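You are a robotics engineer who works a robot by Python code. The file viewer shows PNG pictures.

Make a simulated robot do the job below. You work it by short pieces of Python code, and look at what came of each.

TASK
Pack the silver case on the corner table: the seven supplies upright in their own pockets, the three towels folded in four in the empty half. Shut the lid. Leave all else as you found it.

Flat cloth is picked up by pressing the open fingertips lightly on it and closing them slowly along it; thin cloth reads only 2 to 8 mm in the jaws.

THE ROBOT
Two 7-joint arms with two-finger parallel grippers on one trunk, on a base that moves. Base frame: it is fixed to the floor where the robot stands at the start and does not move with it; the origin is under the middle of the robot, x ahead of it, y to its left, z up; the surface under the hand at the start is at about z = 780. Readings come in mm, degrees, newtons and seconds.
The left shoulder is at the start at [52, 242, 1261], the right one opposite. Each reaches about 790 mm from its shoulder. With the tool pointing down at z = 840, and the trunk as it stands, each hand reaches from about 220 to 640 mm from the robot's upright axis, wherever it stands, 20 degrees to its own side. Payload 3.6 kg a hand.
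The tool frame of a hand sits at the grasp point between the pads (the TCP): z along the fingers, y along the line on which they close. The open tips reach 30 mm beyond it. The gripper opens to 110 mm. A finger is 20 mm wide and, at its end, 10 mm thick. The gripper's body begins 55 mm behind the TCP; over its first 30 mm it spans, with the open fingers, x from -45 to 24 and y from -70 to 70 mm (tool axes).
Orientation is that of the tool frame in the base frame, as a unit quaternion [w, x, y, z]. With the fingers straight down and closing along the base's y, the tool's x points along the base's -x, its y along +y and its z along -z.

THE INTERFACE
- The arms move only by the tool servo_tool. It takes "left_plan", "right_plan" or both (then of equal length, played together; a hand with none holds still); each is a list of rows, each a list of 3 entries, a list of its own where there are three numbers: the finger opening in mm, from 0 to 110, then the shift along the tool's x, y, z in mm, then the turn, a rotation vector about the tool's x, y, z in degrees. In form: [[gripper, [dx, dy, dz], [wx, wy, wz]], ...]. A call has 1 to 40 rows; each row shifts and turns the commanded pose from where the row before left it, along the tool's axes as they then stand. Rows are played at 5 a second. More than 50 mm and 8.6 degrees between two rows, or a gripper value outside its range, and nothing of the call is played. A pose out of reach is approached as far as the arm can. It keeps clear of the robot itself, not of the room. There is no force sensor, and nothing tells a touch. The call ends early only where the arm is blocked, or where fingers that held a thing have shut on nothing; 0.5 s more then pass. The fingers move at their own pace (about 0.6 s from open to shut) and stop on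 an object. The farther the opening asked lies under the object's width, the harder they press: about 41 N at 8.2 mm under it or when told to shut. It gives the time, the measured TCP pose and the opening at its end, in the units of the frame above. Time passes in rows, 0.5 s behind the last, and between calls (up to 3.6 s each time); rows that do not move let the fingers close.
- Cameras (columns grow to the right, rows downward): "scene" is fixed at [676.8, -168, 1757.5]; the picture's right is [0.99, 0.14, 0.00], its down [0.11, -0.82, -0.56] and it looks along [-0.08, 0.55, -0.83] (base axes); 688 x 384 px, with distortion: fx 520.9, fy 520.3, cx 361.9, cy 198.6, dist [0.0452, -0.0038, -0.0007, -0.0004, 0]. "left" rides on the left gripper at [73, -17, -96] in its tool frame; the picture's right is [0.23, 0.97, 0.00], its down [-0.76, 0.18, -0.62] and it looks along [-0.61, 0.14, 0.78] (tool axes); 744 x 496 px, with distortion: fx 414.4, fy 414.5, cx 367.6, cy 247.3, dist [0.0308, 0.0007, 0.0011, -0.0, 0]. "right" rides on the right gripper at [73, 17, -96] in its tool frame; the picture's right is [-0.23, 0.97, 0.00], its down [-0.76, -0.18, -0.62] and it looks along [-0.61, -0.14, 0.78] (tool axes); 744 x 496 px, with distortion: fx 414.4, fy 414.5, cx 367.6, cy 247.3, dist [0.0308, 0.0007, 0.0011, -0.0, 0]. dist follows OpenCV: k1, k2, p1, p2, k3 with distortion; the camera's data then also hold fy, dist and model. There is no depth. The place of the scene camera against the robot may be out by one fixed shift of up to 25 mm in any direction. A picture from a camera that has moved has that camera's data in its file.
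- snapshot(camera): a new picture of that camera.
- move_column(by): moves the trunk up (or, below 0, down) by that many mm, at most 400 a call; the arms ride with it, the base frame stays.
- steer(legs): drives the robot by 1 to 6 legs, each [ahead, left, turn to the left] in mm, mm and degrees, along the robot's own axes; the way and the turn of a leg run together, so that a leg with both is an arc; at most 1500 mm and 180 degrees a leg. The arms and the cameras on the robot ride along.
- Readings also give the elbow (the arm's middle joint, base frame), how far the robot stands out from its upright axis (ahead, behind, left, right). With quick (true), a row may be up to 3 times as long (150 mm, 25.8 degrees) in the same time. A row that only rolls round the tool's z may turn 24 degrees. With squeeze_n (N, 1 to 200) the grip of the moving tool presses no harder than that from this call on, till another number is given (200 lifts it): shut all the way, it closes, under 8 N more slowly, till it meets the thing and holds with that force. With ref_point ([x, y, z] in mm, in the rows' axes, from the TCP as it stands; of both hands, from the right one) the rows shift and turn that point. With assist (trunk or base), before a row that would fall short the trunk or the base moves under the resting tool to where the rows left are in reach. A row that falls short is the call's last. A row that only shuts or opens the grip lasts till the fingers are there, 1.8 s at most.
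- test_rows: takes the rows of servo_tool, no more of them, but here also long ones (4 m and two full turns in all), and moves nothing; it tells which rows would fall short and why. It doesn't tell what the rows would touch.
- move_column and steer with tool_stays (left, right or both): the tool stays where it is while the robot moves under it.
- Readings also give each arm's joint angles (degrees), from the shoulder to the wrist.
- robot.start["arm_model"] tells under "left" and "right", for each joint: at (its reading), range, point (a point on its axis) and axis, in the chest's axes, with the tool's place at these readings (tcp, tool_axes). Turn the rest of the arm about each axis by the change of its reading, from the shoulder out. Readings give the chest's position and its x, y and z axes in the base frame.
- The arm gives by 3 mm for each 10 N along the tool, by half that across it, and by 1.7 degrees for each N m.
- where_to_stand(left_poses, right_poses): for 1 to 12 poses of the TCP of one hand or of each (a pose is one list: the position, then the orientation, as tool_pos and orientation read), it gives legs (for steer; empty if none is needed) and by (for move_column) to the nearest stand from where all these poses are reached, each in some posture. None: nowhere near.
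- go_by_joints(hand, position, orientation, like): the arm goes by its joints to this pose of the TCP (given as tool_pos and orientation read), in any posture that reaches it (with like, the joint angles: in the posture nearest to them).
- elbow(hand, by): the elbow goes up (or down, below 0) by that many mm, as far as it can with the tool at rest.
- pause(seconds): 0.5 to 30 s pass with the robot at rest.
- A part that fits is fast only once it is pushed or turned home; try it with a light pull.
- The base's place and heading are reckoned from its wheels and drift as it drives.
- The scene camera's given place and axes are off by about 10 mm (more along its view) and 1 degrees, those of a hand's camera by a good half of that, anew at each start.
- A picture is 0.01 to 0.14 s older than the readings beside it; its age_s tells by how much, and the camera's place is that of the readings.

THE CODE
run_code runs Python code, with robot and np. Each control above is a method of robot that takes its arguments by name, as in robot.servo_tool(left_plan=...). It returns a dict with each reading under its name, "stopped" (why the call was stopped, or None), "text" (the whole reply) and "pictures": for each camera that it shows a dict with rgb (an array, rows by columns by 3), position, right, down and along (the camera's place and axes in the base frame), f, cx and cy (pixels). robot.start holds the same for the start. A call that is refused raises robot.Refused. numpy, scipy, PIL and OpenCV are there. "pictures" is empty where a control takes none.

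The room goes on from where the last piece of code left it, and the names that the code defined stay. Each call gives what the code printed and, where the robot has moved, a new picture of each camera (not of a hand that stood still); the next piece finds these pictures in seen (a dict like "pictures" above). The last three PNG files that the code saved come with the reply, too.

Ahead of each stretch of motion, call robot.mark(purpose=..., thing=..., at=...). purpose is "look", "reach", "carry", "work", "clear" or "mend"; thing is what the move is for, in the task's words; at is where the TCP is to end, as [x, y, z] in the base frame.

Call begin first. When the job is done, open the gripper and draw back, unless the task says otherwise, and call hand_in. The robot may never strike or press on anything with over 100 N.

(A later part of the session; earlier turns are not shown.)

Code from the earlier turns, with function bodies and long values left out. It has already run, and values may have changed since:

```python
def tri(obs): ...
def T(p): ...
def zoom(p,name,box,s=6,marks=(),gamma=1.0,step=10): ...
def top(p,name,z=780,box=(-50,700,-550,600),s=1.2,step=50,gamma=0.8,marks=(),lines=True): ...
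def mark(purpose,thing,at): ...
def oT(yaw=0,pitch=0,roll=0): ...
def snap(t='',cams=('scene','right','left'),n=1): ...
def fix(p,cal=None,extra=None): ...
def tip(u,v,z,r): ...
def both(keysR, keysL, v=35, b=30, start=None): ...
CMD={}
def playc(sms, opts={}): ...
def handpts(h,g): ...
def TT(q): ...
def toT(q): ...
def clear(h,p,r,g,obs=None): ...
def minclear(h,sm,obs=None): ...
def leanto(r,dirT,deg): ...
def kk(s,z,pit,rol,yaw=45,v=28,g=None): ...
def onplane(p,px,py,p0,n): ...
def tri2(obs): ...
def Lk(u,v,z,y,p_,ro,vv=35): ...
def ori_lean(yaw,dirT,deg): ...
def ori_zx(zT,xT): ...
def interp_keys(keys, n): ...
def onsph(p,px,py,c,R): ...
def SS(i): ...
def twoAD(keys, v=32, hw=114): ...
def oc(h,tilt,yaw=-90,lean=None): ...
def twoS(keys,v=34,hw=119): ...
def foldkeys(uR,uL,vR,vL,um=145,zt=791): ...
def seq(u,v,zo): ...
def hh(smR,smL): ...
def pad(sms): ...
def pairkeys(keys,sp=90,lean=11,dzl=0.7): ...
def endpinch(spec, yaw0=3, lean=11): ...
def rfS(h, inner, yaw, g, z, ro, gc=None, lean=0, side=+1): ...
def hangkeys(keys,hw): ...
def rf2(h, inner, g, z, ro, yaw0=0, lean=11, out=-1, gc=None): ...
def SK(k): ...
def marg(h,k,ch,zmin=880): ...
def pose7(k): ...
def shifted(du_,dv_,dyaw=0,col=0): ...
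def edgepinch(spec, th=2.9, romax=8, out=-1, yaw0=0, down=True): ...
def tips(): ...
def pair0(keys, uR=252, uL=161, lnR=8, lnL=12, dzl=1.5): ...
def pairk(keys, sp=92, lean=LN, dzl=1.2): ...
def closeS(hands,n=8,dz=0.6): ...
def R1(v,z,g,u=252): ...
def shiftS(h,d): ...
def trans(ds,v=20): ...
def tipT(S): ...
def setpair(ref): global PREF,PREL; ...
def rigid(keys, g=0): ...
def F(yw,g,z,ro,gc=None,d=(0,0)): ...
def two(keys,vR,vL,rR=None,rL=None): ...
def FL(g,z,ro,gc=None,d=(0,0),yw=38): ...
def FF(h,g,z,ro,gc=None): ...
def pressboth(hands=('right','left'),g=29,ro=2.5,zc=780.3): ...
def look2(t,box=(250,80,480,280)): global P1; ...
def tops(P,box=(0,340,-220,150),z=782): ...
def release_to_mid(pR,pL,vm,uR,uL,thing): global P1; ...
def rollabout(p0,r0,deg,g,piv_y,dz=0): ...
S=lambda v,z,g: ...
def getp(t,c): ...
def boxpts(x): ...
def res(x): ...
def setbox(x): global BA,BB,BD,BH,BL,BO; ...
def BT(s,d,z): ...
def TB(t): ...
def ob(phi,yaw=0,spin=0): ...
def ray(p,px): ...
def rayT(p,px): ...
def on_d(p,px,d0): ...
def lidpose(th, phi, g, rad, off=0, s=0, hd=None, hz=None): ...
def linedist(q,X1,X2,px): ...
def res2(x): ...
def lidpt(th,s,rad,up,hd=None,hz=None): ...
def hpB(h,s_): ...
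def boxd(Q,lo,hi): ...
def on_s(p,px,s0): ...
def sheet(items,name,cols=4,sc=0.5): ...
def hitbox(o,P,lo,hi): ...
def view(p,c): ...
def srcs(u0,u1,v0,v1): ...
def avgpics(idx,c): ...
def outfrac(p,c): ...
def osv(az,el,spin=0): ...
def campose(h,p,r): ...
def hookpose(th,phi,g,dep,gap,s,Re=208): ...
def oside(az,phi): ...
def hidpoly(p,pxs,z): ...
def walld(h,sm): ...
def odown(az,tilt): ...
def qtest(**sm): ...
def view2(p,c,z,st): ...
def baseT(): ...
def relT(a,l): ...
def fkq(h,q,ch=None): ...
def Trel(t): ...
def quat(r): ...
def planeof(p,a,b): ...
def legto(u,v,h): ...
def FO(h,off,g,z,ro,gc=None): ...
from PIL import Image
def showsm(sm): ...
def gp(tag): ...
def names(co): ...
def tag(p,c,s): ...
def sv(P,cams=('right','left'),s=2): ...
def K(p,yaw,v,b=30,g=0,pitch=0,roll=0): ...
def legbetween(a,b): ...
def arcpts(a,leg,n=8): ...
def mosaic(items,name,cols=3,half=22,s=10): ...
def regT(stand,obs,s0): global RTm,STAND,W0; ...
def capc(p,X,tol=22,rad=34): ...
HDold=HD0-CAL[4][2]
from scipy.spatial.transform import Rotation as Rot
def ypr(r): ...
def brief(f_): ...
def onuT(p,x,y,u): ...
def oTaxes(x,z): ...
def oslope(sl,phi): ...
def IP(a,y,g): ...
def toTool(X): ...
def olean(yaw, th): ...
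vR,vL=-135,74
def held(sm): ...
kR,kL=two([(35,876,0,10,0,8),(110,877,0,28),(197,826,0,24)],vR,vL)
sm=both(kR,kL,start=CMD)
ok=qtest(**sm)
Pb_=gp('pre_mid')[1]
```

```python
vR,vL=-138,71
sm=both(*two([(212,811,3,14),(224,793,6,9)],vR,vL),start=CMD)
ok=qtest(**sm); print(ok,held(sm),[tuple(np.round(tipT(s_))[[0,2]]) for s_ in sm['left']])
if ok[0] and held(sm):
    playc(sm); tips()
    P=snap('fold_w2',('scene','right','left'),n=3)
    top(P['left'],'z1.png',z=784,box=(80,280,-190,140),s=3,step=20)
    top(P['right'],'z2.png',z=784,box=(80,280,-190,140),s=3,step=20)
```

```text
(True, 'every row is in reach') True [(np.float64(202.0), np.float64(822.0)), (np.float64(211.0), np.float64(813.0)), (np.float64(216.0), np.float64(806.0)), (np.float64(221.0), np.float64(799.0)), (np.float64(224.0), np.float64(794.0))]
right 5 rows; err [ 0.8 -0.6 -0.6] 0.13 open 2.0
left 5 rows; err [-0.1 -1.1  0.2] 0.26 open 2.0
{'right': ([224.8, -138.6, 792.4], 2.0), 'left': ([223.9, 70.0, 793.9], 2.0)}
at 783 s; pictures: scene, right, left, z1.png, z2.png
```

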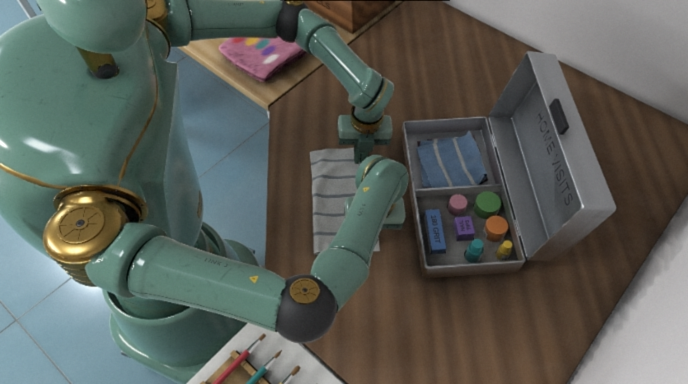

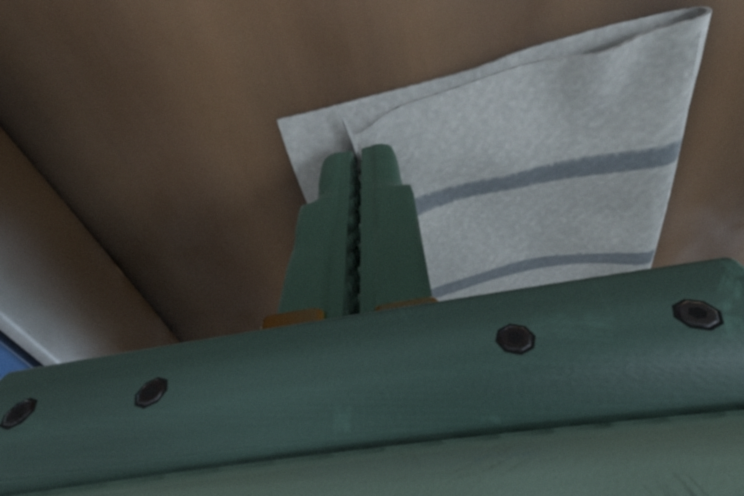

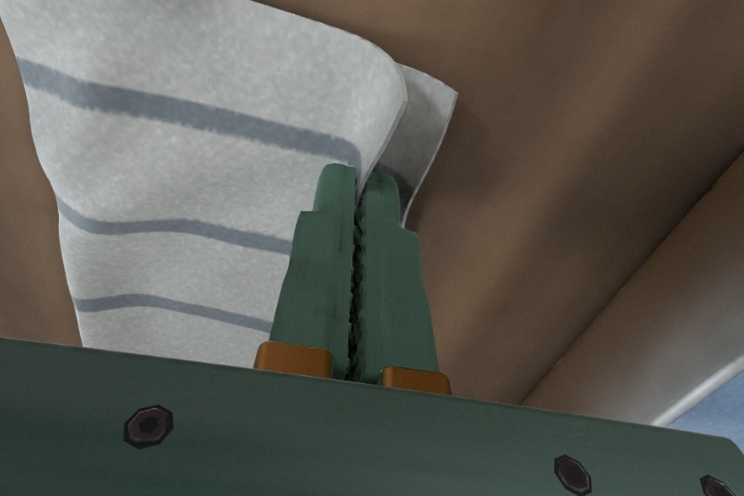

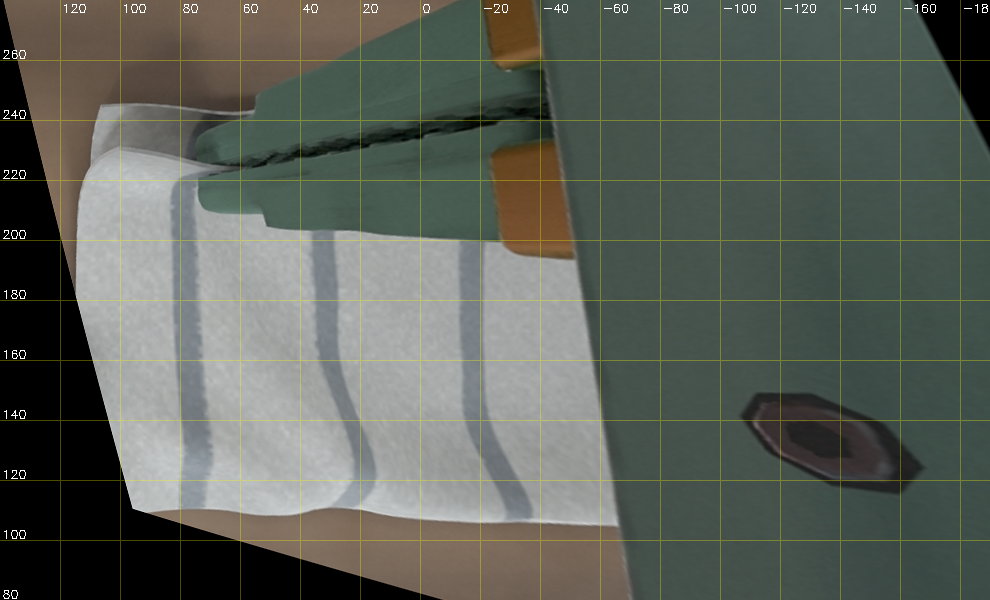

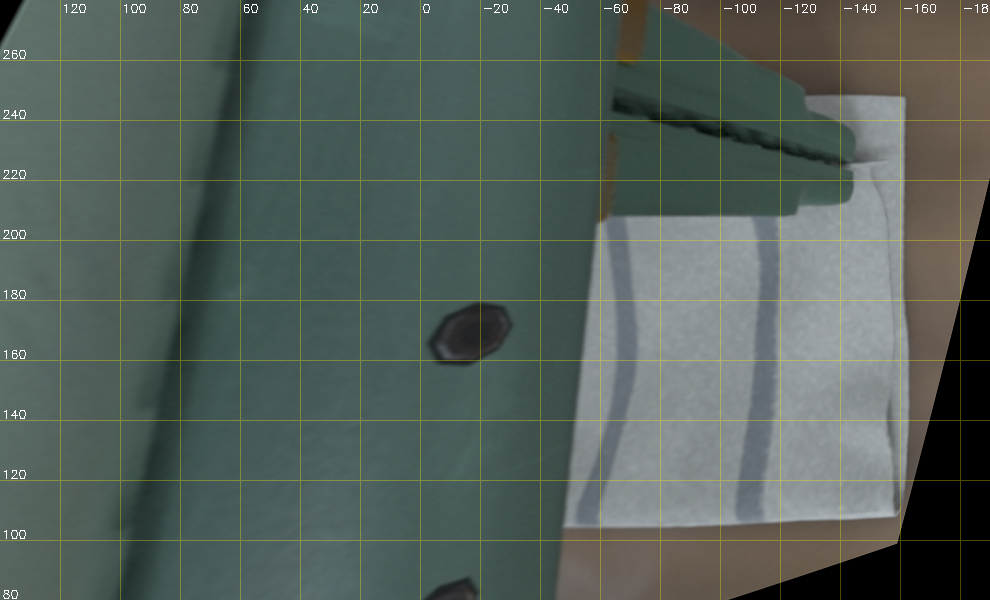

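```python
mark('clear','third towel',(234,-142,865))
release_to_mid((224,-142),(222,67),-25,236,125,'third towel')
```

```text
20 rows; test: every row is in reach
49
{'front': (43, 2), 'left': (130, 19), 'back': (189, 19), 'div': (71, 2), 'sup': (44, 2), 'tall': (94, 2), 'lid': (193, 19), 'table': (7, 0)} {'front': (45, 2), 'left': (67, 2), 'back': (214, 2), 'div': (81, 2), 'sup': (85, 2), 'tall': (210, 2), 'lid': (220, 2), 'table': (8, 0)}
right 20 rows; err [ 0.4 -0.4 -0.2] 0.1 open 42.1
left 20 rows; err [ 0.5 -0.6  0.5] 0.16 open 42.9
{'right': ([236.4, -25.3, 817.8], 42.1), 'left': ([125.5, -25.5, 819.5], 42.9)}
at 788 s; pictures: scene, right, left, b.png, c.png
```

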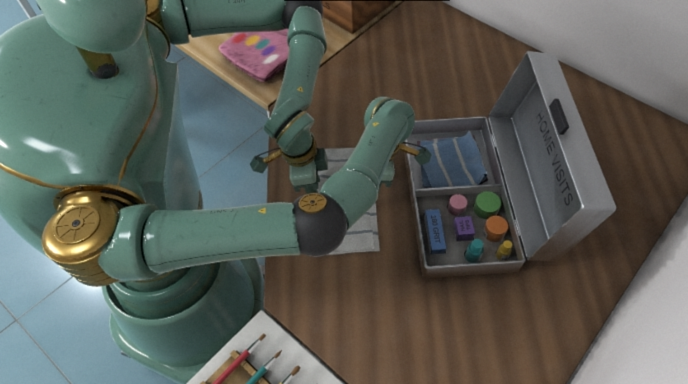

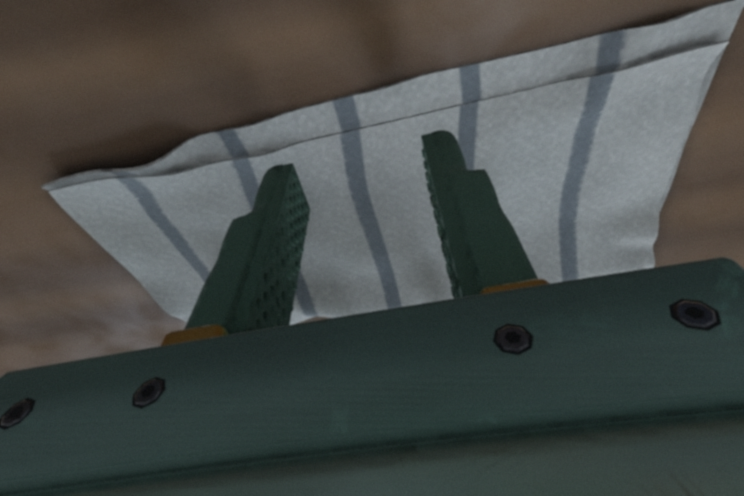

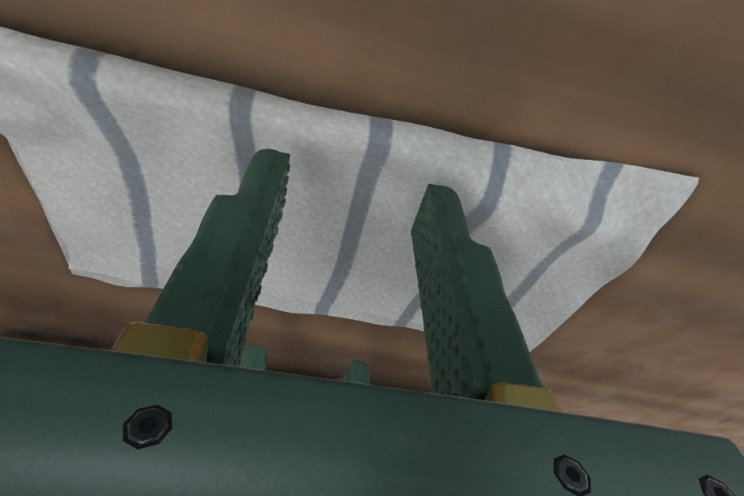

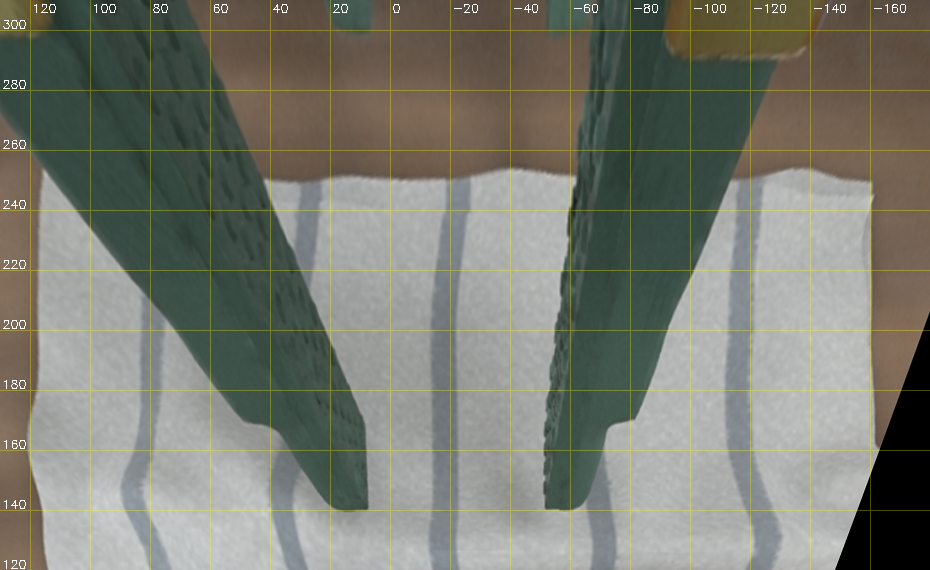

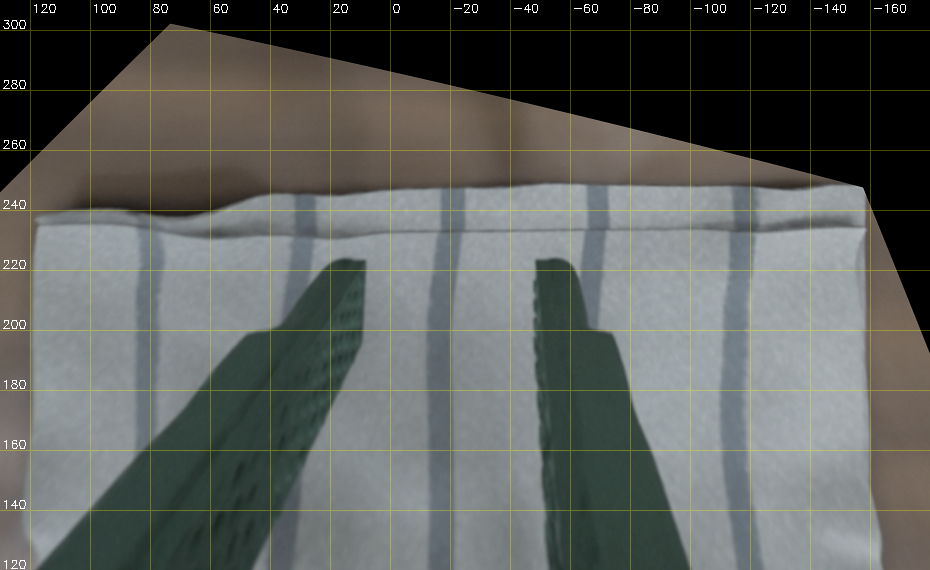

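```python
rPR,rPL=oT(-180,9,0),oT(0,9,0)
def MR(z,g): return (tip(236,-26,z,rPR),rPR,g)
def ML(z,g): return (tip(124.5,-24,z,rPL),rPL,g)
zs=[(806,808,42),(794,797,42),(786,788.5,42),(782.6,785,42),(781.6,784,42),(781.6,784,36),(781.6,784,30),(781.6,784,24),(781.6,784,19)]
sm=dict(right=[MR(a_,g_) for a_,b_,g_ in zs],left=[ML(b_,g_) for a_,b_,g_ in zs])
ok=qtest(**sm); print(ok,min(hh(sm['right'],sm['left'])))
if ok[0]:
    mark('reach','third towel',(236,-26,812)); playc(sm); tips()
    P=snap('mid_w_half',('right','left'),n=3)
    zoom(P['right'],'z1.png',(270,90,450,260),s=5,gamma=0.8); zoom(P['left'],'z2.png',(270,100,450,280),s=5,gamma=0.8)
```

```text
(True, 'every row is in reach') 49
right 9 rows; err [ 0.8 -0.5  2.1] 0.13 open 18.7
left 9 rows; err [ 0.1 -0.1  1.1] 0.17 open 18.7
{'right': ([236.7, -26.5, 783.7], 18.7), 'left': ([124.5, -24.1, 785.1], 18.7)}
at 790 s; pictures: scene, right, left, z1.png, z2.png
```

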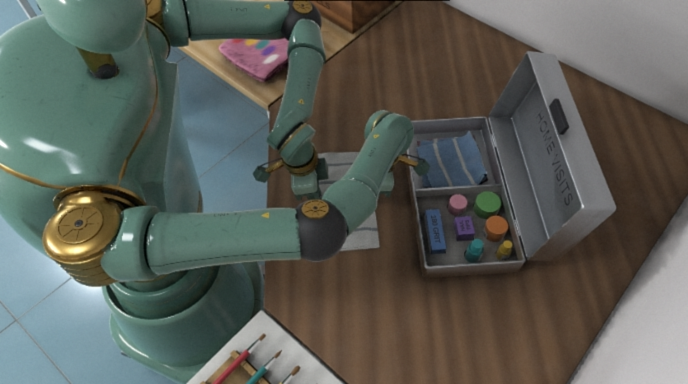

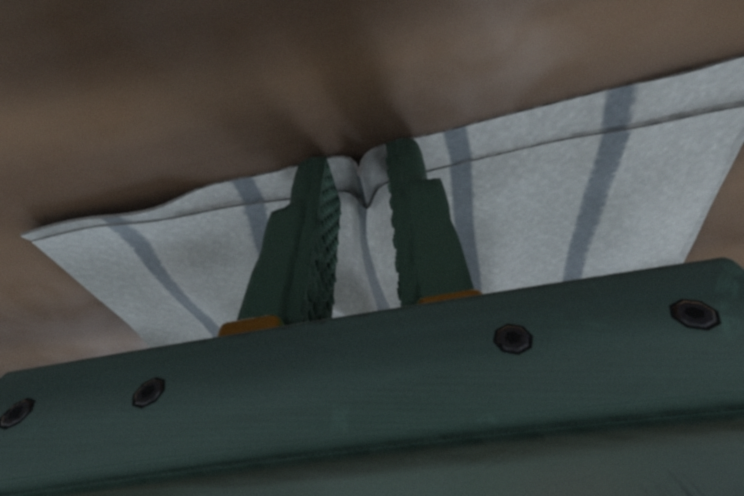

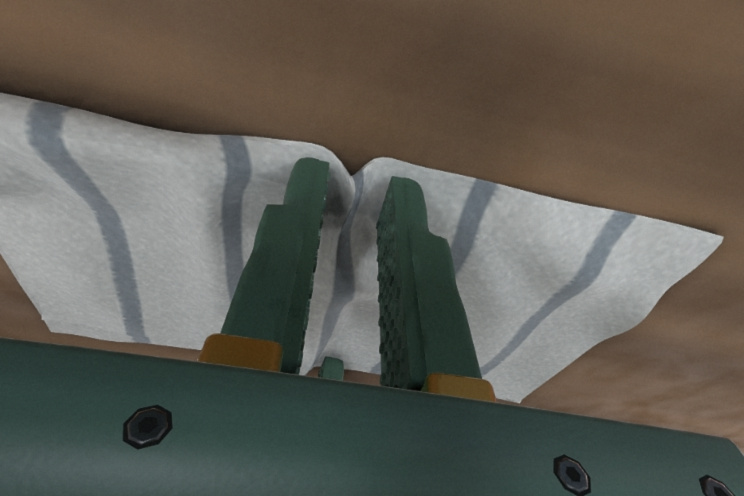

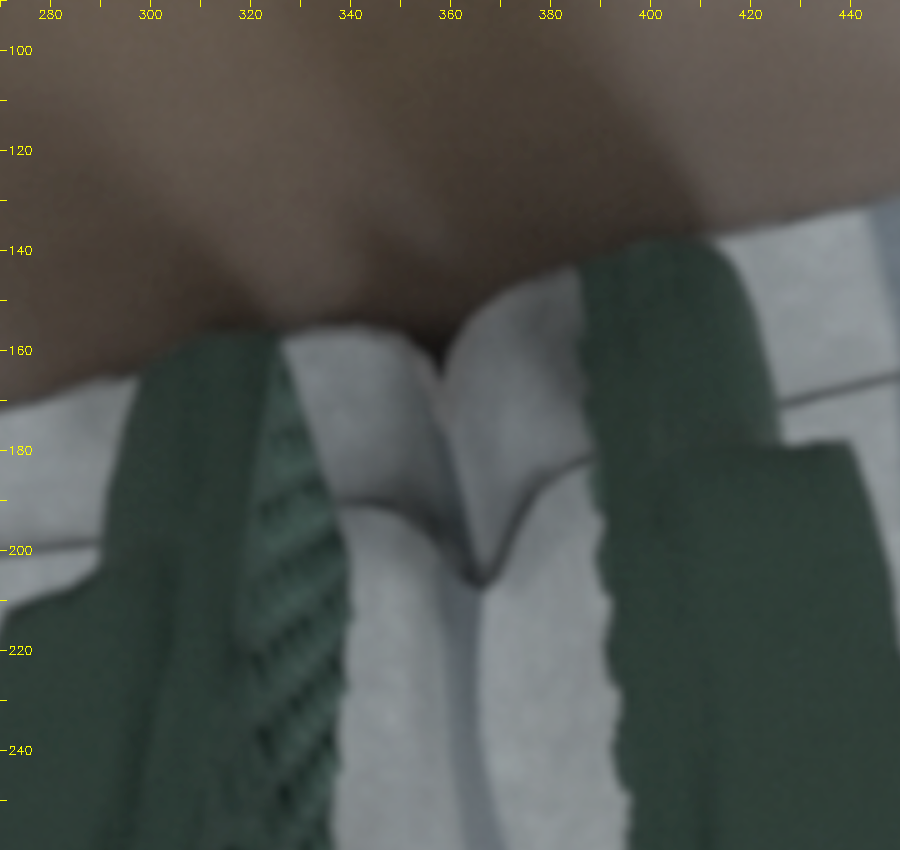

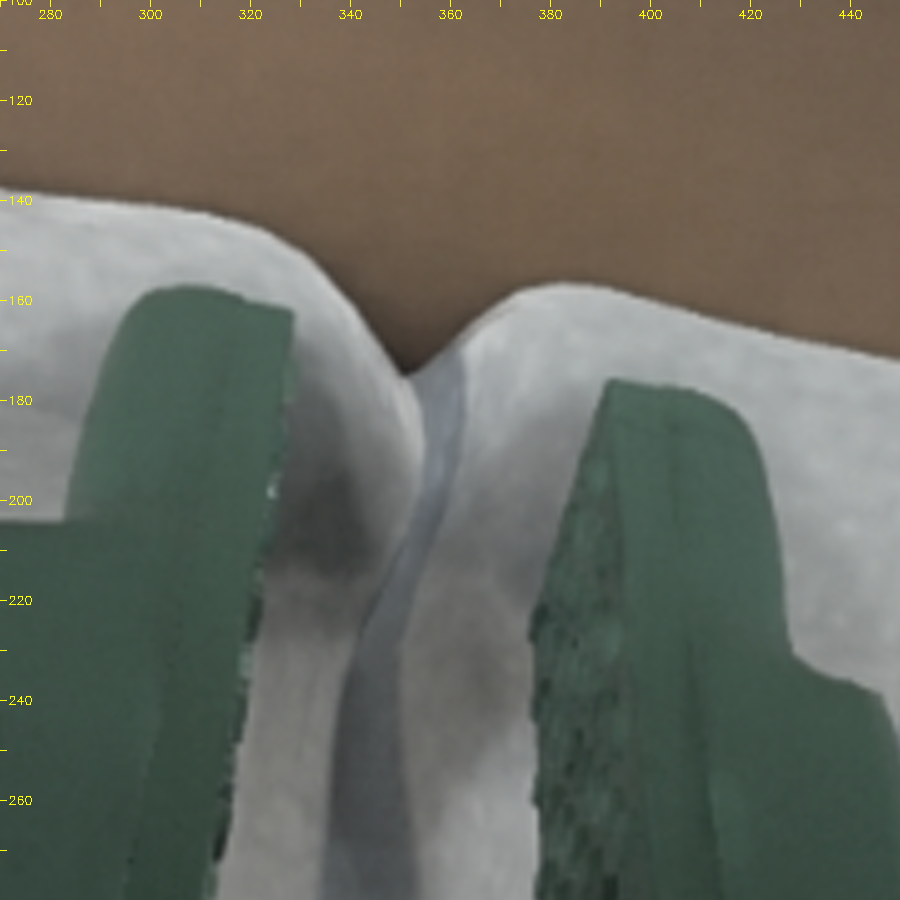

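```python
zs=[(781.8,784.2,13),(782.2,784.5,7),(782.8,785,0),(783,785,0),(783,785,0)]
sm=dict(right=[MR(a_,g_) for a_,b_,g_ in zs],left=[ML(b_,g_) for a_,b_,g_ in zs])
playc(sm); tips()
P=snap('mid_w_shut',('right','left'),n=3)
zoom(P['right'],'z1.png',(270,90,450,260),s=4,gamma=0.8); zoom(P['left'],'z2.png',(270,100,450,280),s=4,gamma=0.8)
```

```text
right 5 rows; err [ 0.7 -0.7  0.9] 0.07 open 3.9
left 5 rows; err [-0.1 -0.6  0.6] 0.22 open 2.3
{'right': ([236.7, -26.7, 783.9], 3.9), 'left': ([124.4, -24.5, 785.6], 2.3)}
at 792 s; pictures: scene, right, left, z1.png, z2.png
```

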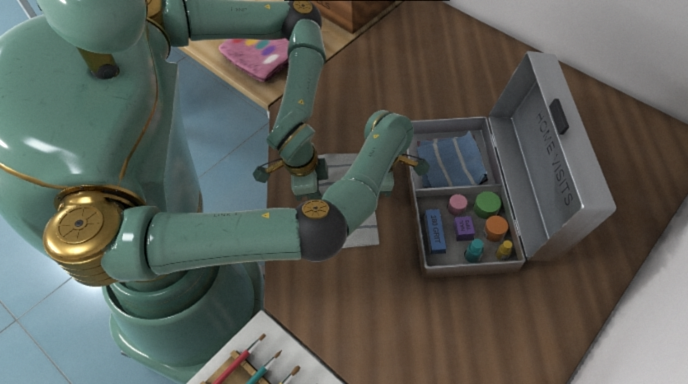

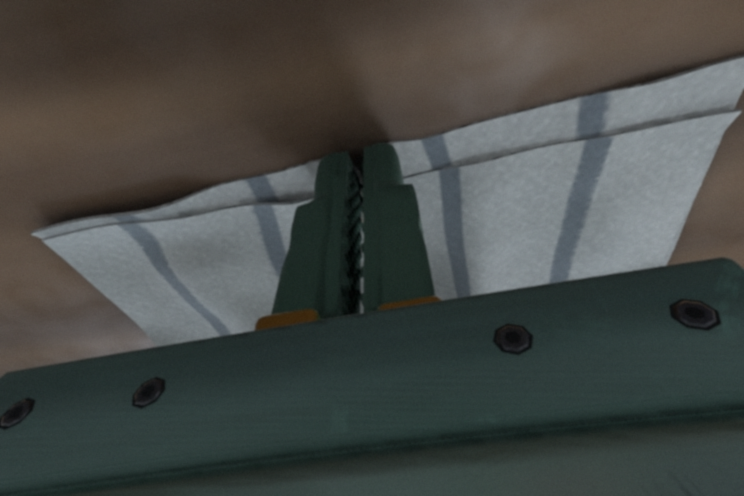

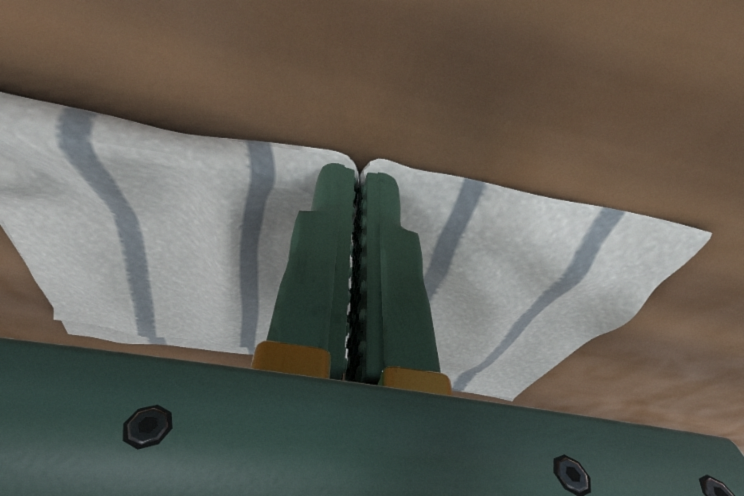

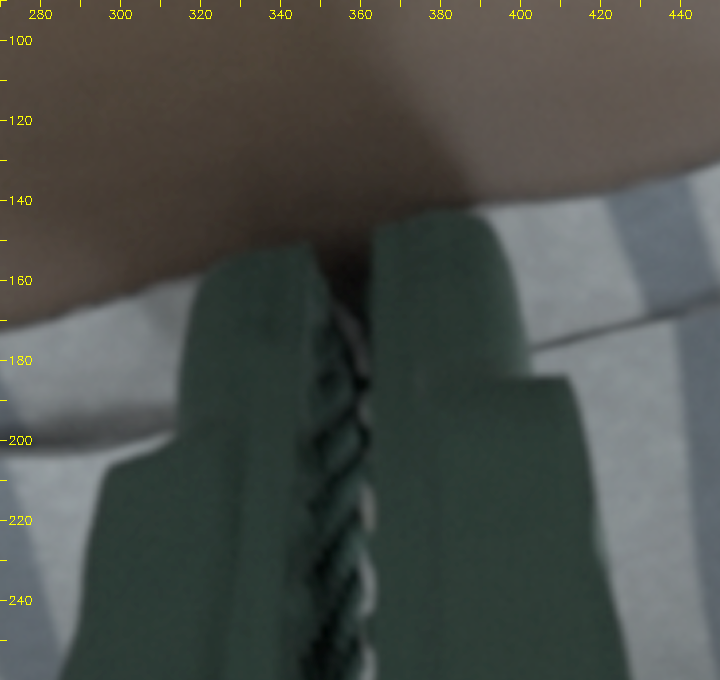

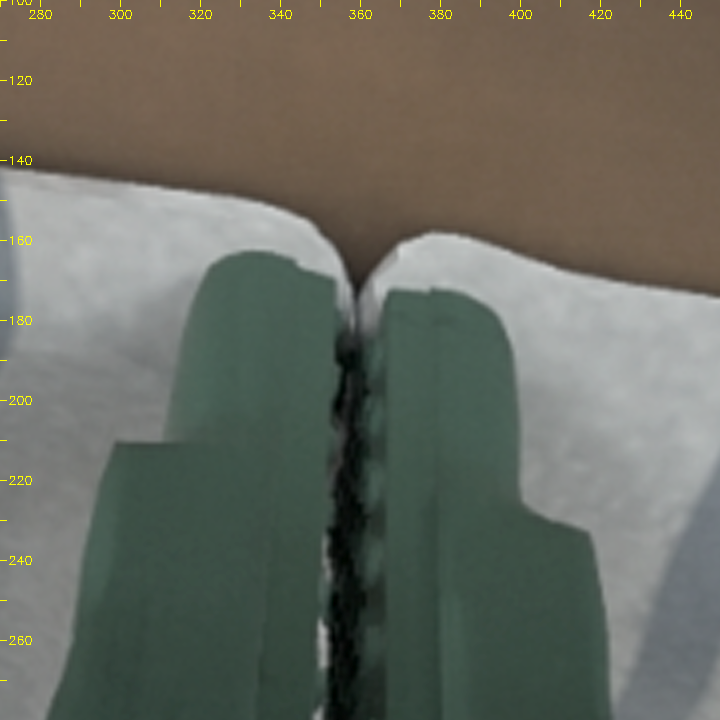

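```python
ang=-1.0
kR=[((237,-26,830),oT(-180+ang,8,0),0,14,20),((245,-24,930),oT(-180+ang,5,0),0,22,30)]
kL=[((126,-24,831),oT(ang,8,0),0,14,20),((135,-22,930),oT(ang,5,0),0,22,30)]
sm=both(kR,kL,start=CMD)
ok=qtest(**sm); print(ok,held(sm),min(hh(sm['right'],sm['left'])))
if ok[0] and held(sm):
    mark('work','third towel',(190,-23,960)); playc(sm); tips()
    P=snap('mid_w_hang',('scene','right','left'),n=1); sv(P,s=1.5)
```

```text
(True, 'every row is in reach') True 35
right 10 rows; err [0.3 0.1 0.6] 0.2 open 3.9
left 10 rows; err [-0.1 -0.3  0.6] 0.33 open 2.3
{'right': ([245.2, -24.0, 930.6], 3.9), 'left': ([134.8, -22.2, 930.6], 2.3)}
at 795 s; pictures: scene, right, left, v_right.png, v_left.png
```

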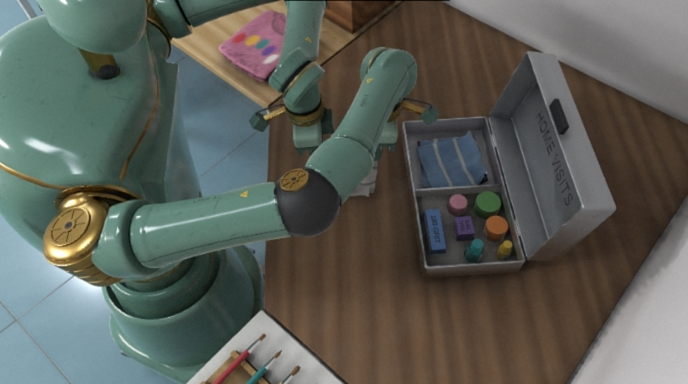

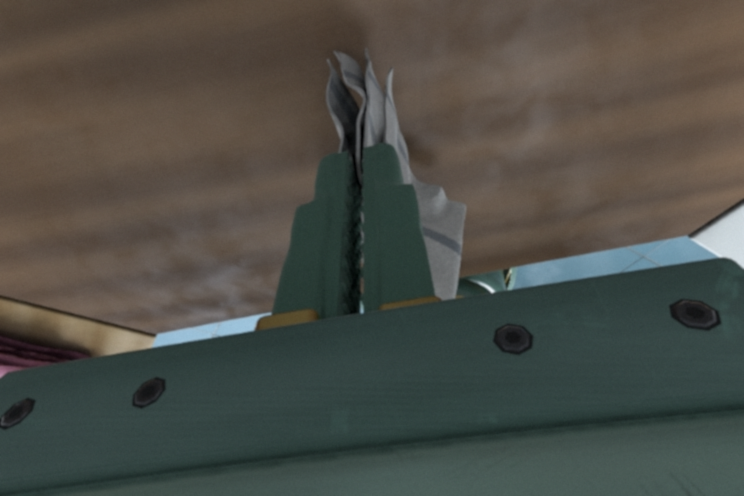

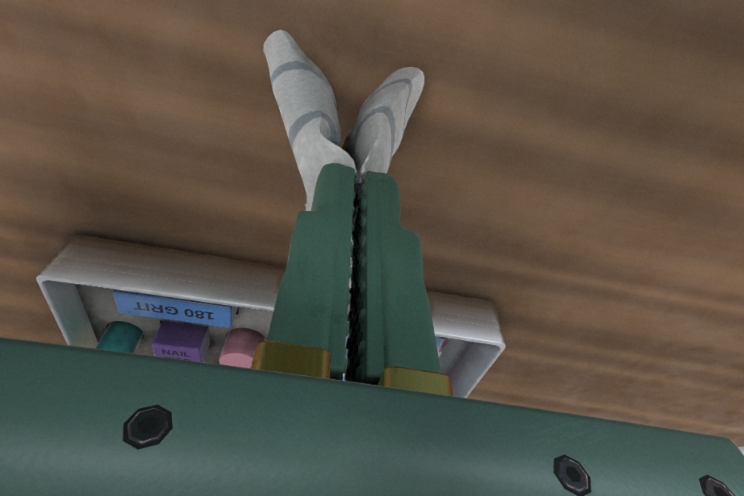

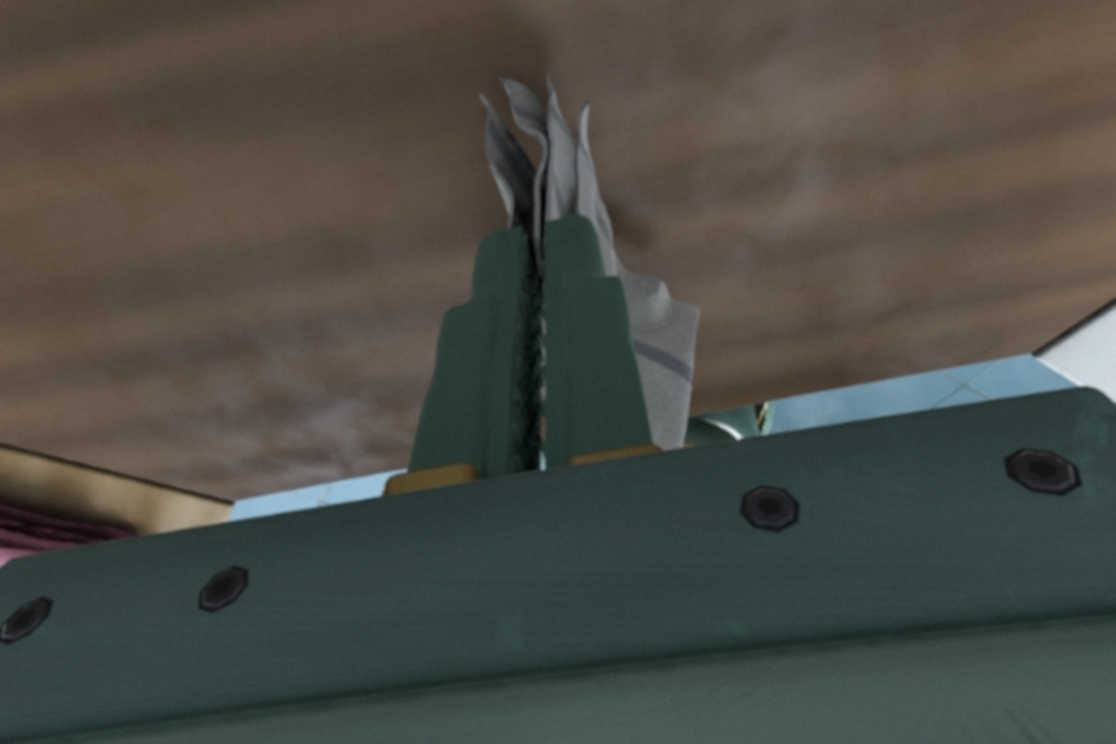

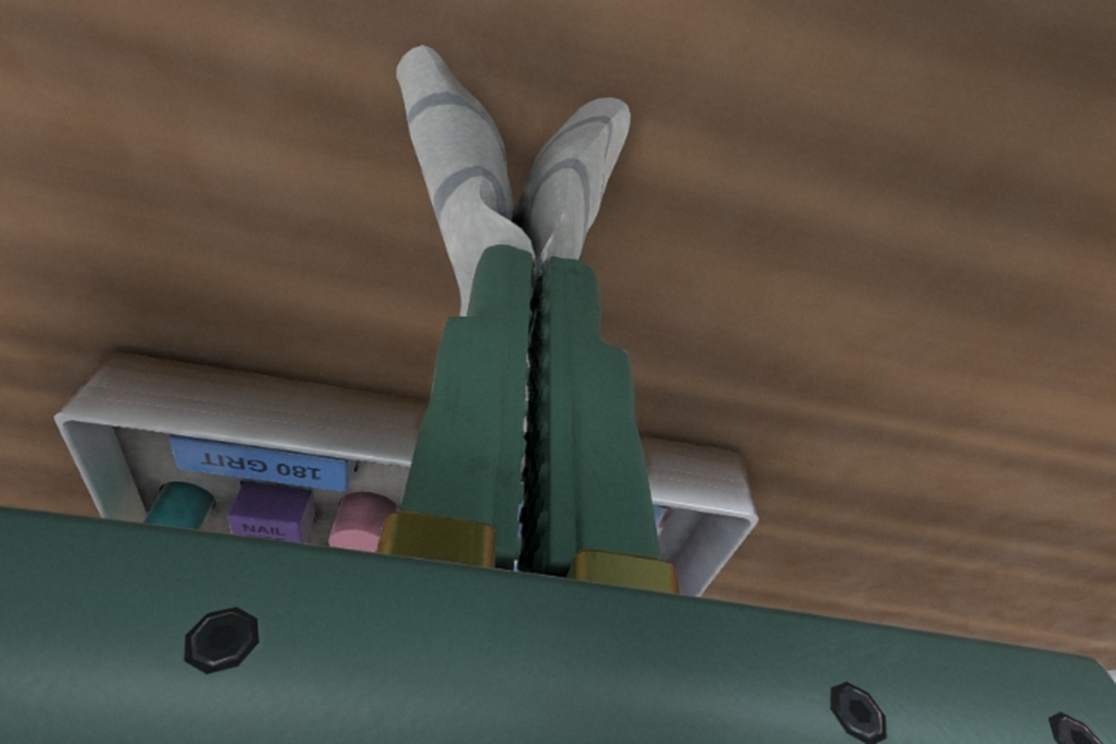

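```python
brief(rigid)
Ph=gp('hang_w2')[1]
zoom(Ph['left'],'z1.png',(410,0,650,210),s=4); zoom(Ph['right'],'z2.png',(170,140,340,320),s=5,gamma=0.7)
Pc=gp('comb2_blue')[1]; Pc1=gp('comb1_blue')[1]
im_=Image.new('RGB',(1488,992))
for i,(Q,c_) in enumerate(((Pc1,'right'),(Pc1,'left'),(Pc,'right'),(Pc,'left'))): im_.paste(Image.fromarray(Q[c_]['rgb']),((i%2)*744,(i//2)*496))
im_.save('z3.png')
```

```text
rigid ('right', 'left' out= keys k= k None 5 BINARY_SLICE u, v= z, th= tl= len k CALL 5 bool(> k 5 [] 30 vv= len k CALL 6 bool(> k 6 [] 30 bl= len k CALL 7 bool(> k 7 [] g gg= Rot from_euler 'y' tl UNARY_NEGATIVE True ('degrees', CALL_KW Rot from_euler 'z' th True ('degrees', CALL_KW * Rt= Rot from_matrix RT CALL Rt * Rot from_matrix RT CALL inv CALL * Rw= out h= PREL h [] d= r= out, h [] append tuple np array u, v z CALL Rt apply d CALL + CALL Rw r * gg, vv bl CALL out 'right' [] out 'left' [] RETURN_VALUE
at 795 s; pictures: z1.png, z2.png, z3.png
```

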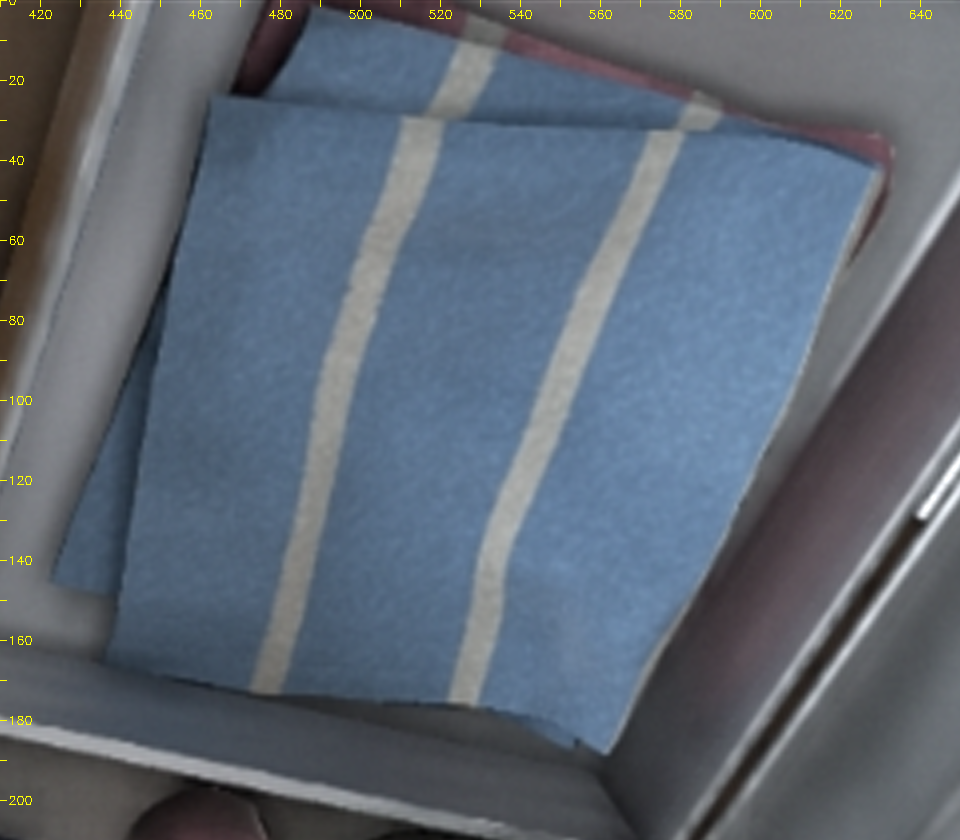

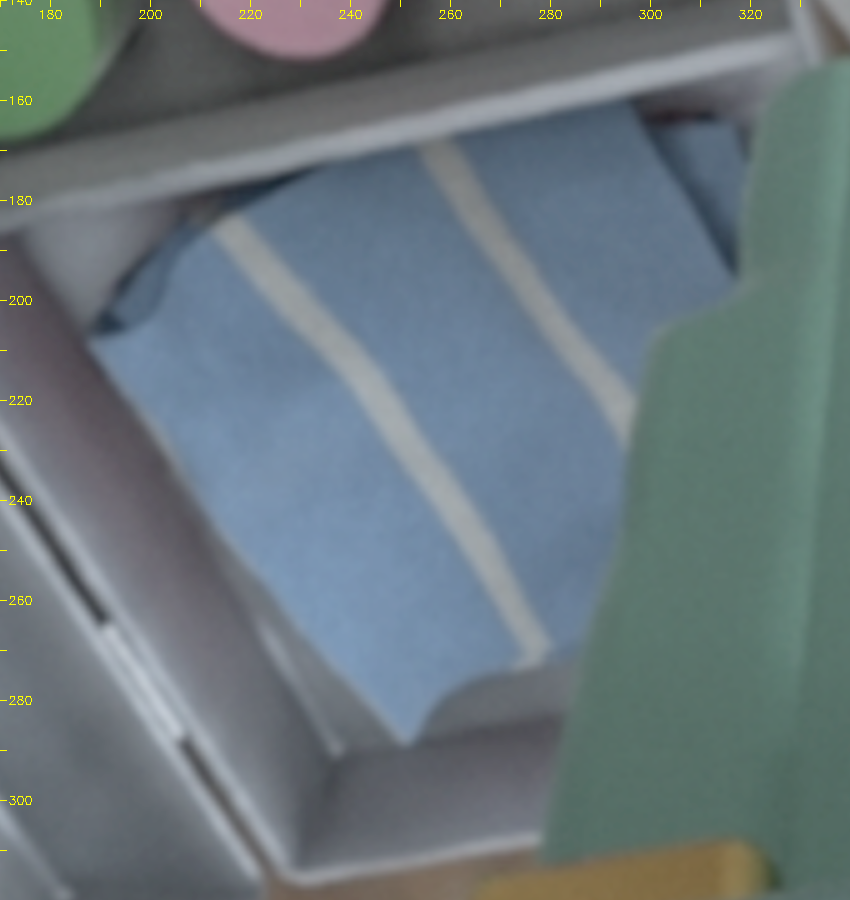

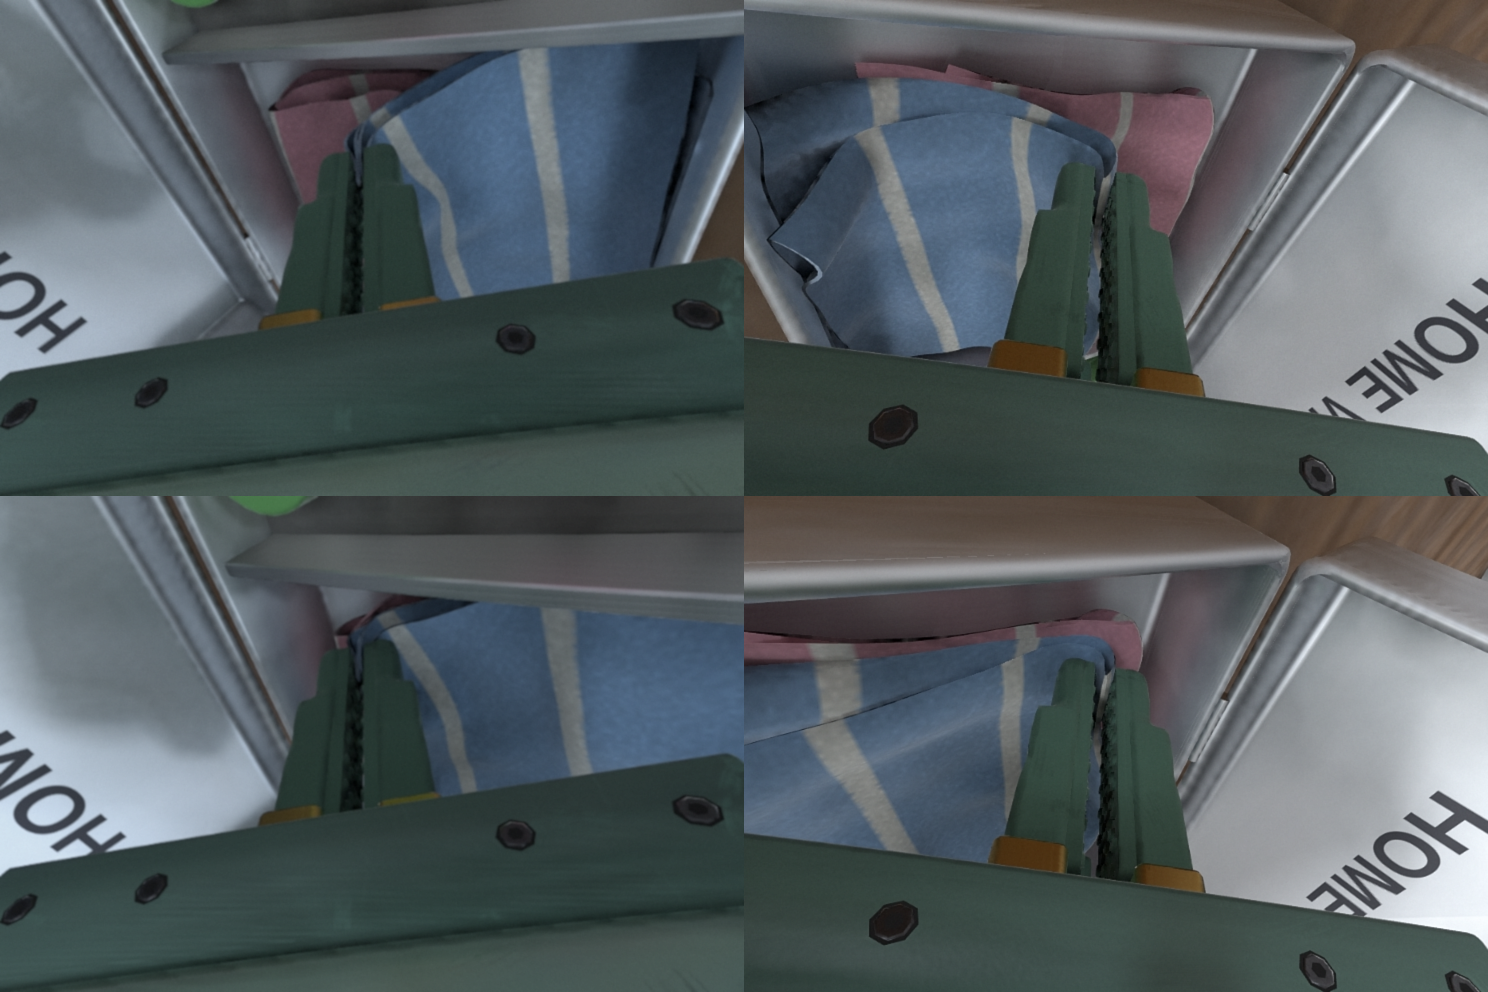

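```python
Lh,Rh=fix(Ph['left']),fix(Ph['right'])
for a_,b_ in (((631,41),(252,289)),((563,188),(189,208)),((526,176),(215,185)),((577,33),(277,273)),((476,173),(256,166)),((436,165),(296,160))):
    q_=tri([(Lh,*a_),(Rh,*b_)]); print(np.round(T(q_[0]),1),np.round(q_[1],1))
c0=(tipT(CMD['right'])+tipT(CMD['left']))/2; setpair(c0); TH=-90-ang
VC=50
keys=[(222,18,932,-45,0),(250,VC,926,TH,4,26),(330,VC,918,TH,12,20),(385,VC,880,TH,22,18),(425,VC,853,TH,29,14)]
sm=both(*rigid(keys),start=CMD)
print(qtest(**sm),held(sm),len(sm['right']),min(hh(sm['right'],sm['left'])),minclear('right',sm['right']),minclear('left',sm['left']))
```

```text
[480.  116.1 825.1] [2. 2.]
[494.5 -11.9 829.9] [1.7 1.7]
[468.9 -19.4 804.2] [0.7 0.7]
[446.5 110.6 808.7] [0. 0.]
[419.3 -29.4 801. ] [0.8 0.8]
[375.2 -28.5 805. ] [0.8 0.8]
(True, 'every row is in reach') True 25 27 {'front': (62, 24), 'left': (128, 24), 'back': (90, 24), 'div': (36, 24), 'sup': (39, 24), 'tall': (109, 24), 'lid': (97, 24), 'table': (66, 24)} {'front': (62, 24), 'left': (32, 24), 'back': (90, 24), 'div': (131, 24), 'sup': (136, 24), 'tall': (246, 24), 'lid': (97, 24), 'table': (66, 24)}
at 796 s; pictures: scene
```

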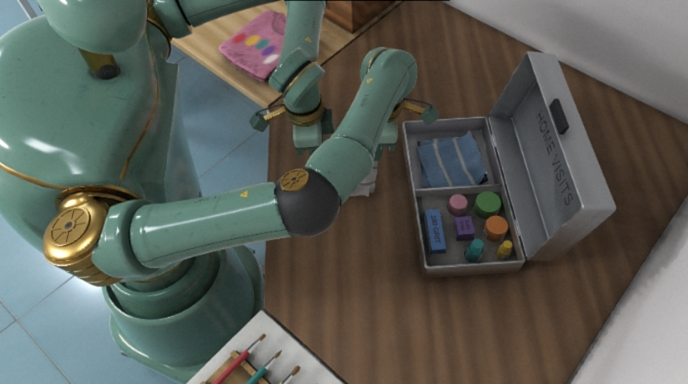

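```python
if held(sm):
    mark('carry','third towel',(455,50,860)); playc(sm); tips()
    P=snap('comb1_w',('scene','right','left'),n=1); sv(P,s=1.5)
```

```text
right 25 rows; err [ 0.8 -0.7 -0.2] 0.1 open 3.1
left 25 rows; err [-0.1 -0.3 -1. ] 0.17 open 2.3
{'right': ([425.8, -5.7, 852.8], 3.1), 'left': ([424.9, 104.6, 852.0], 2.3)}
at 801 s; pictures: scene, right, left, v_right.png, v_left.png
```

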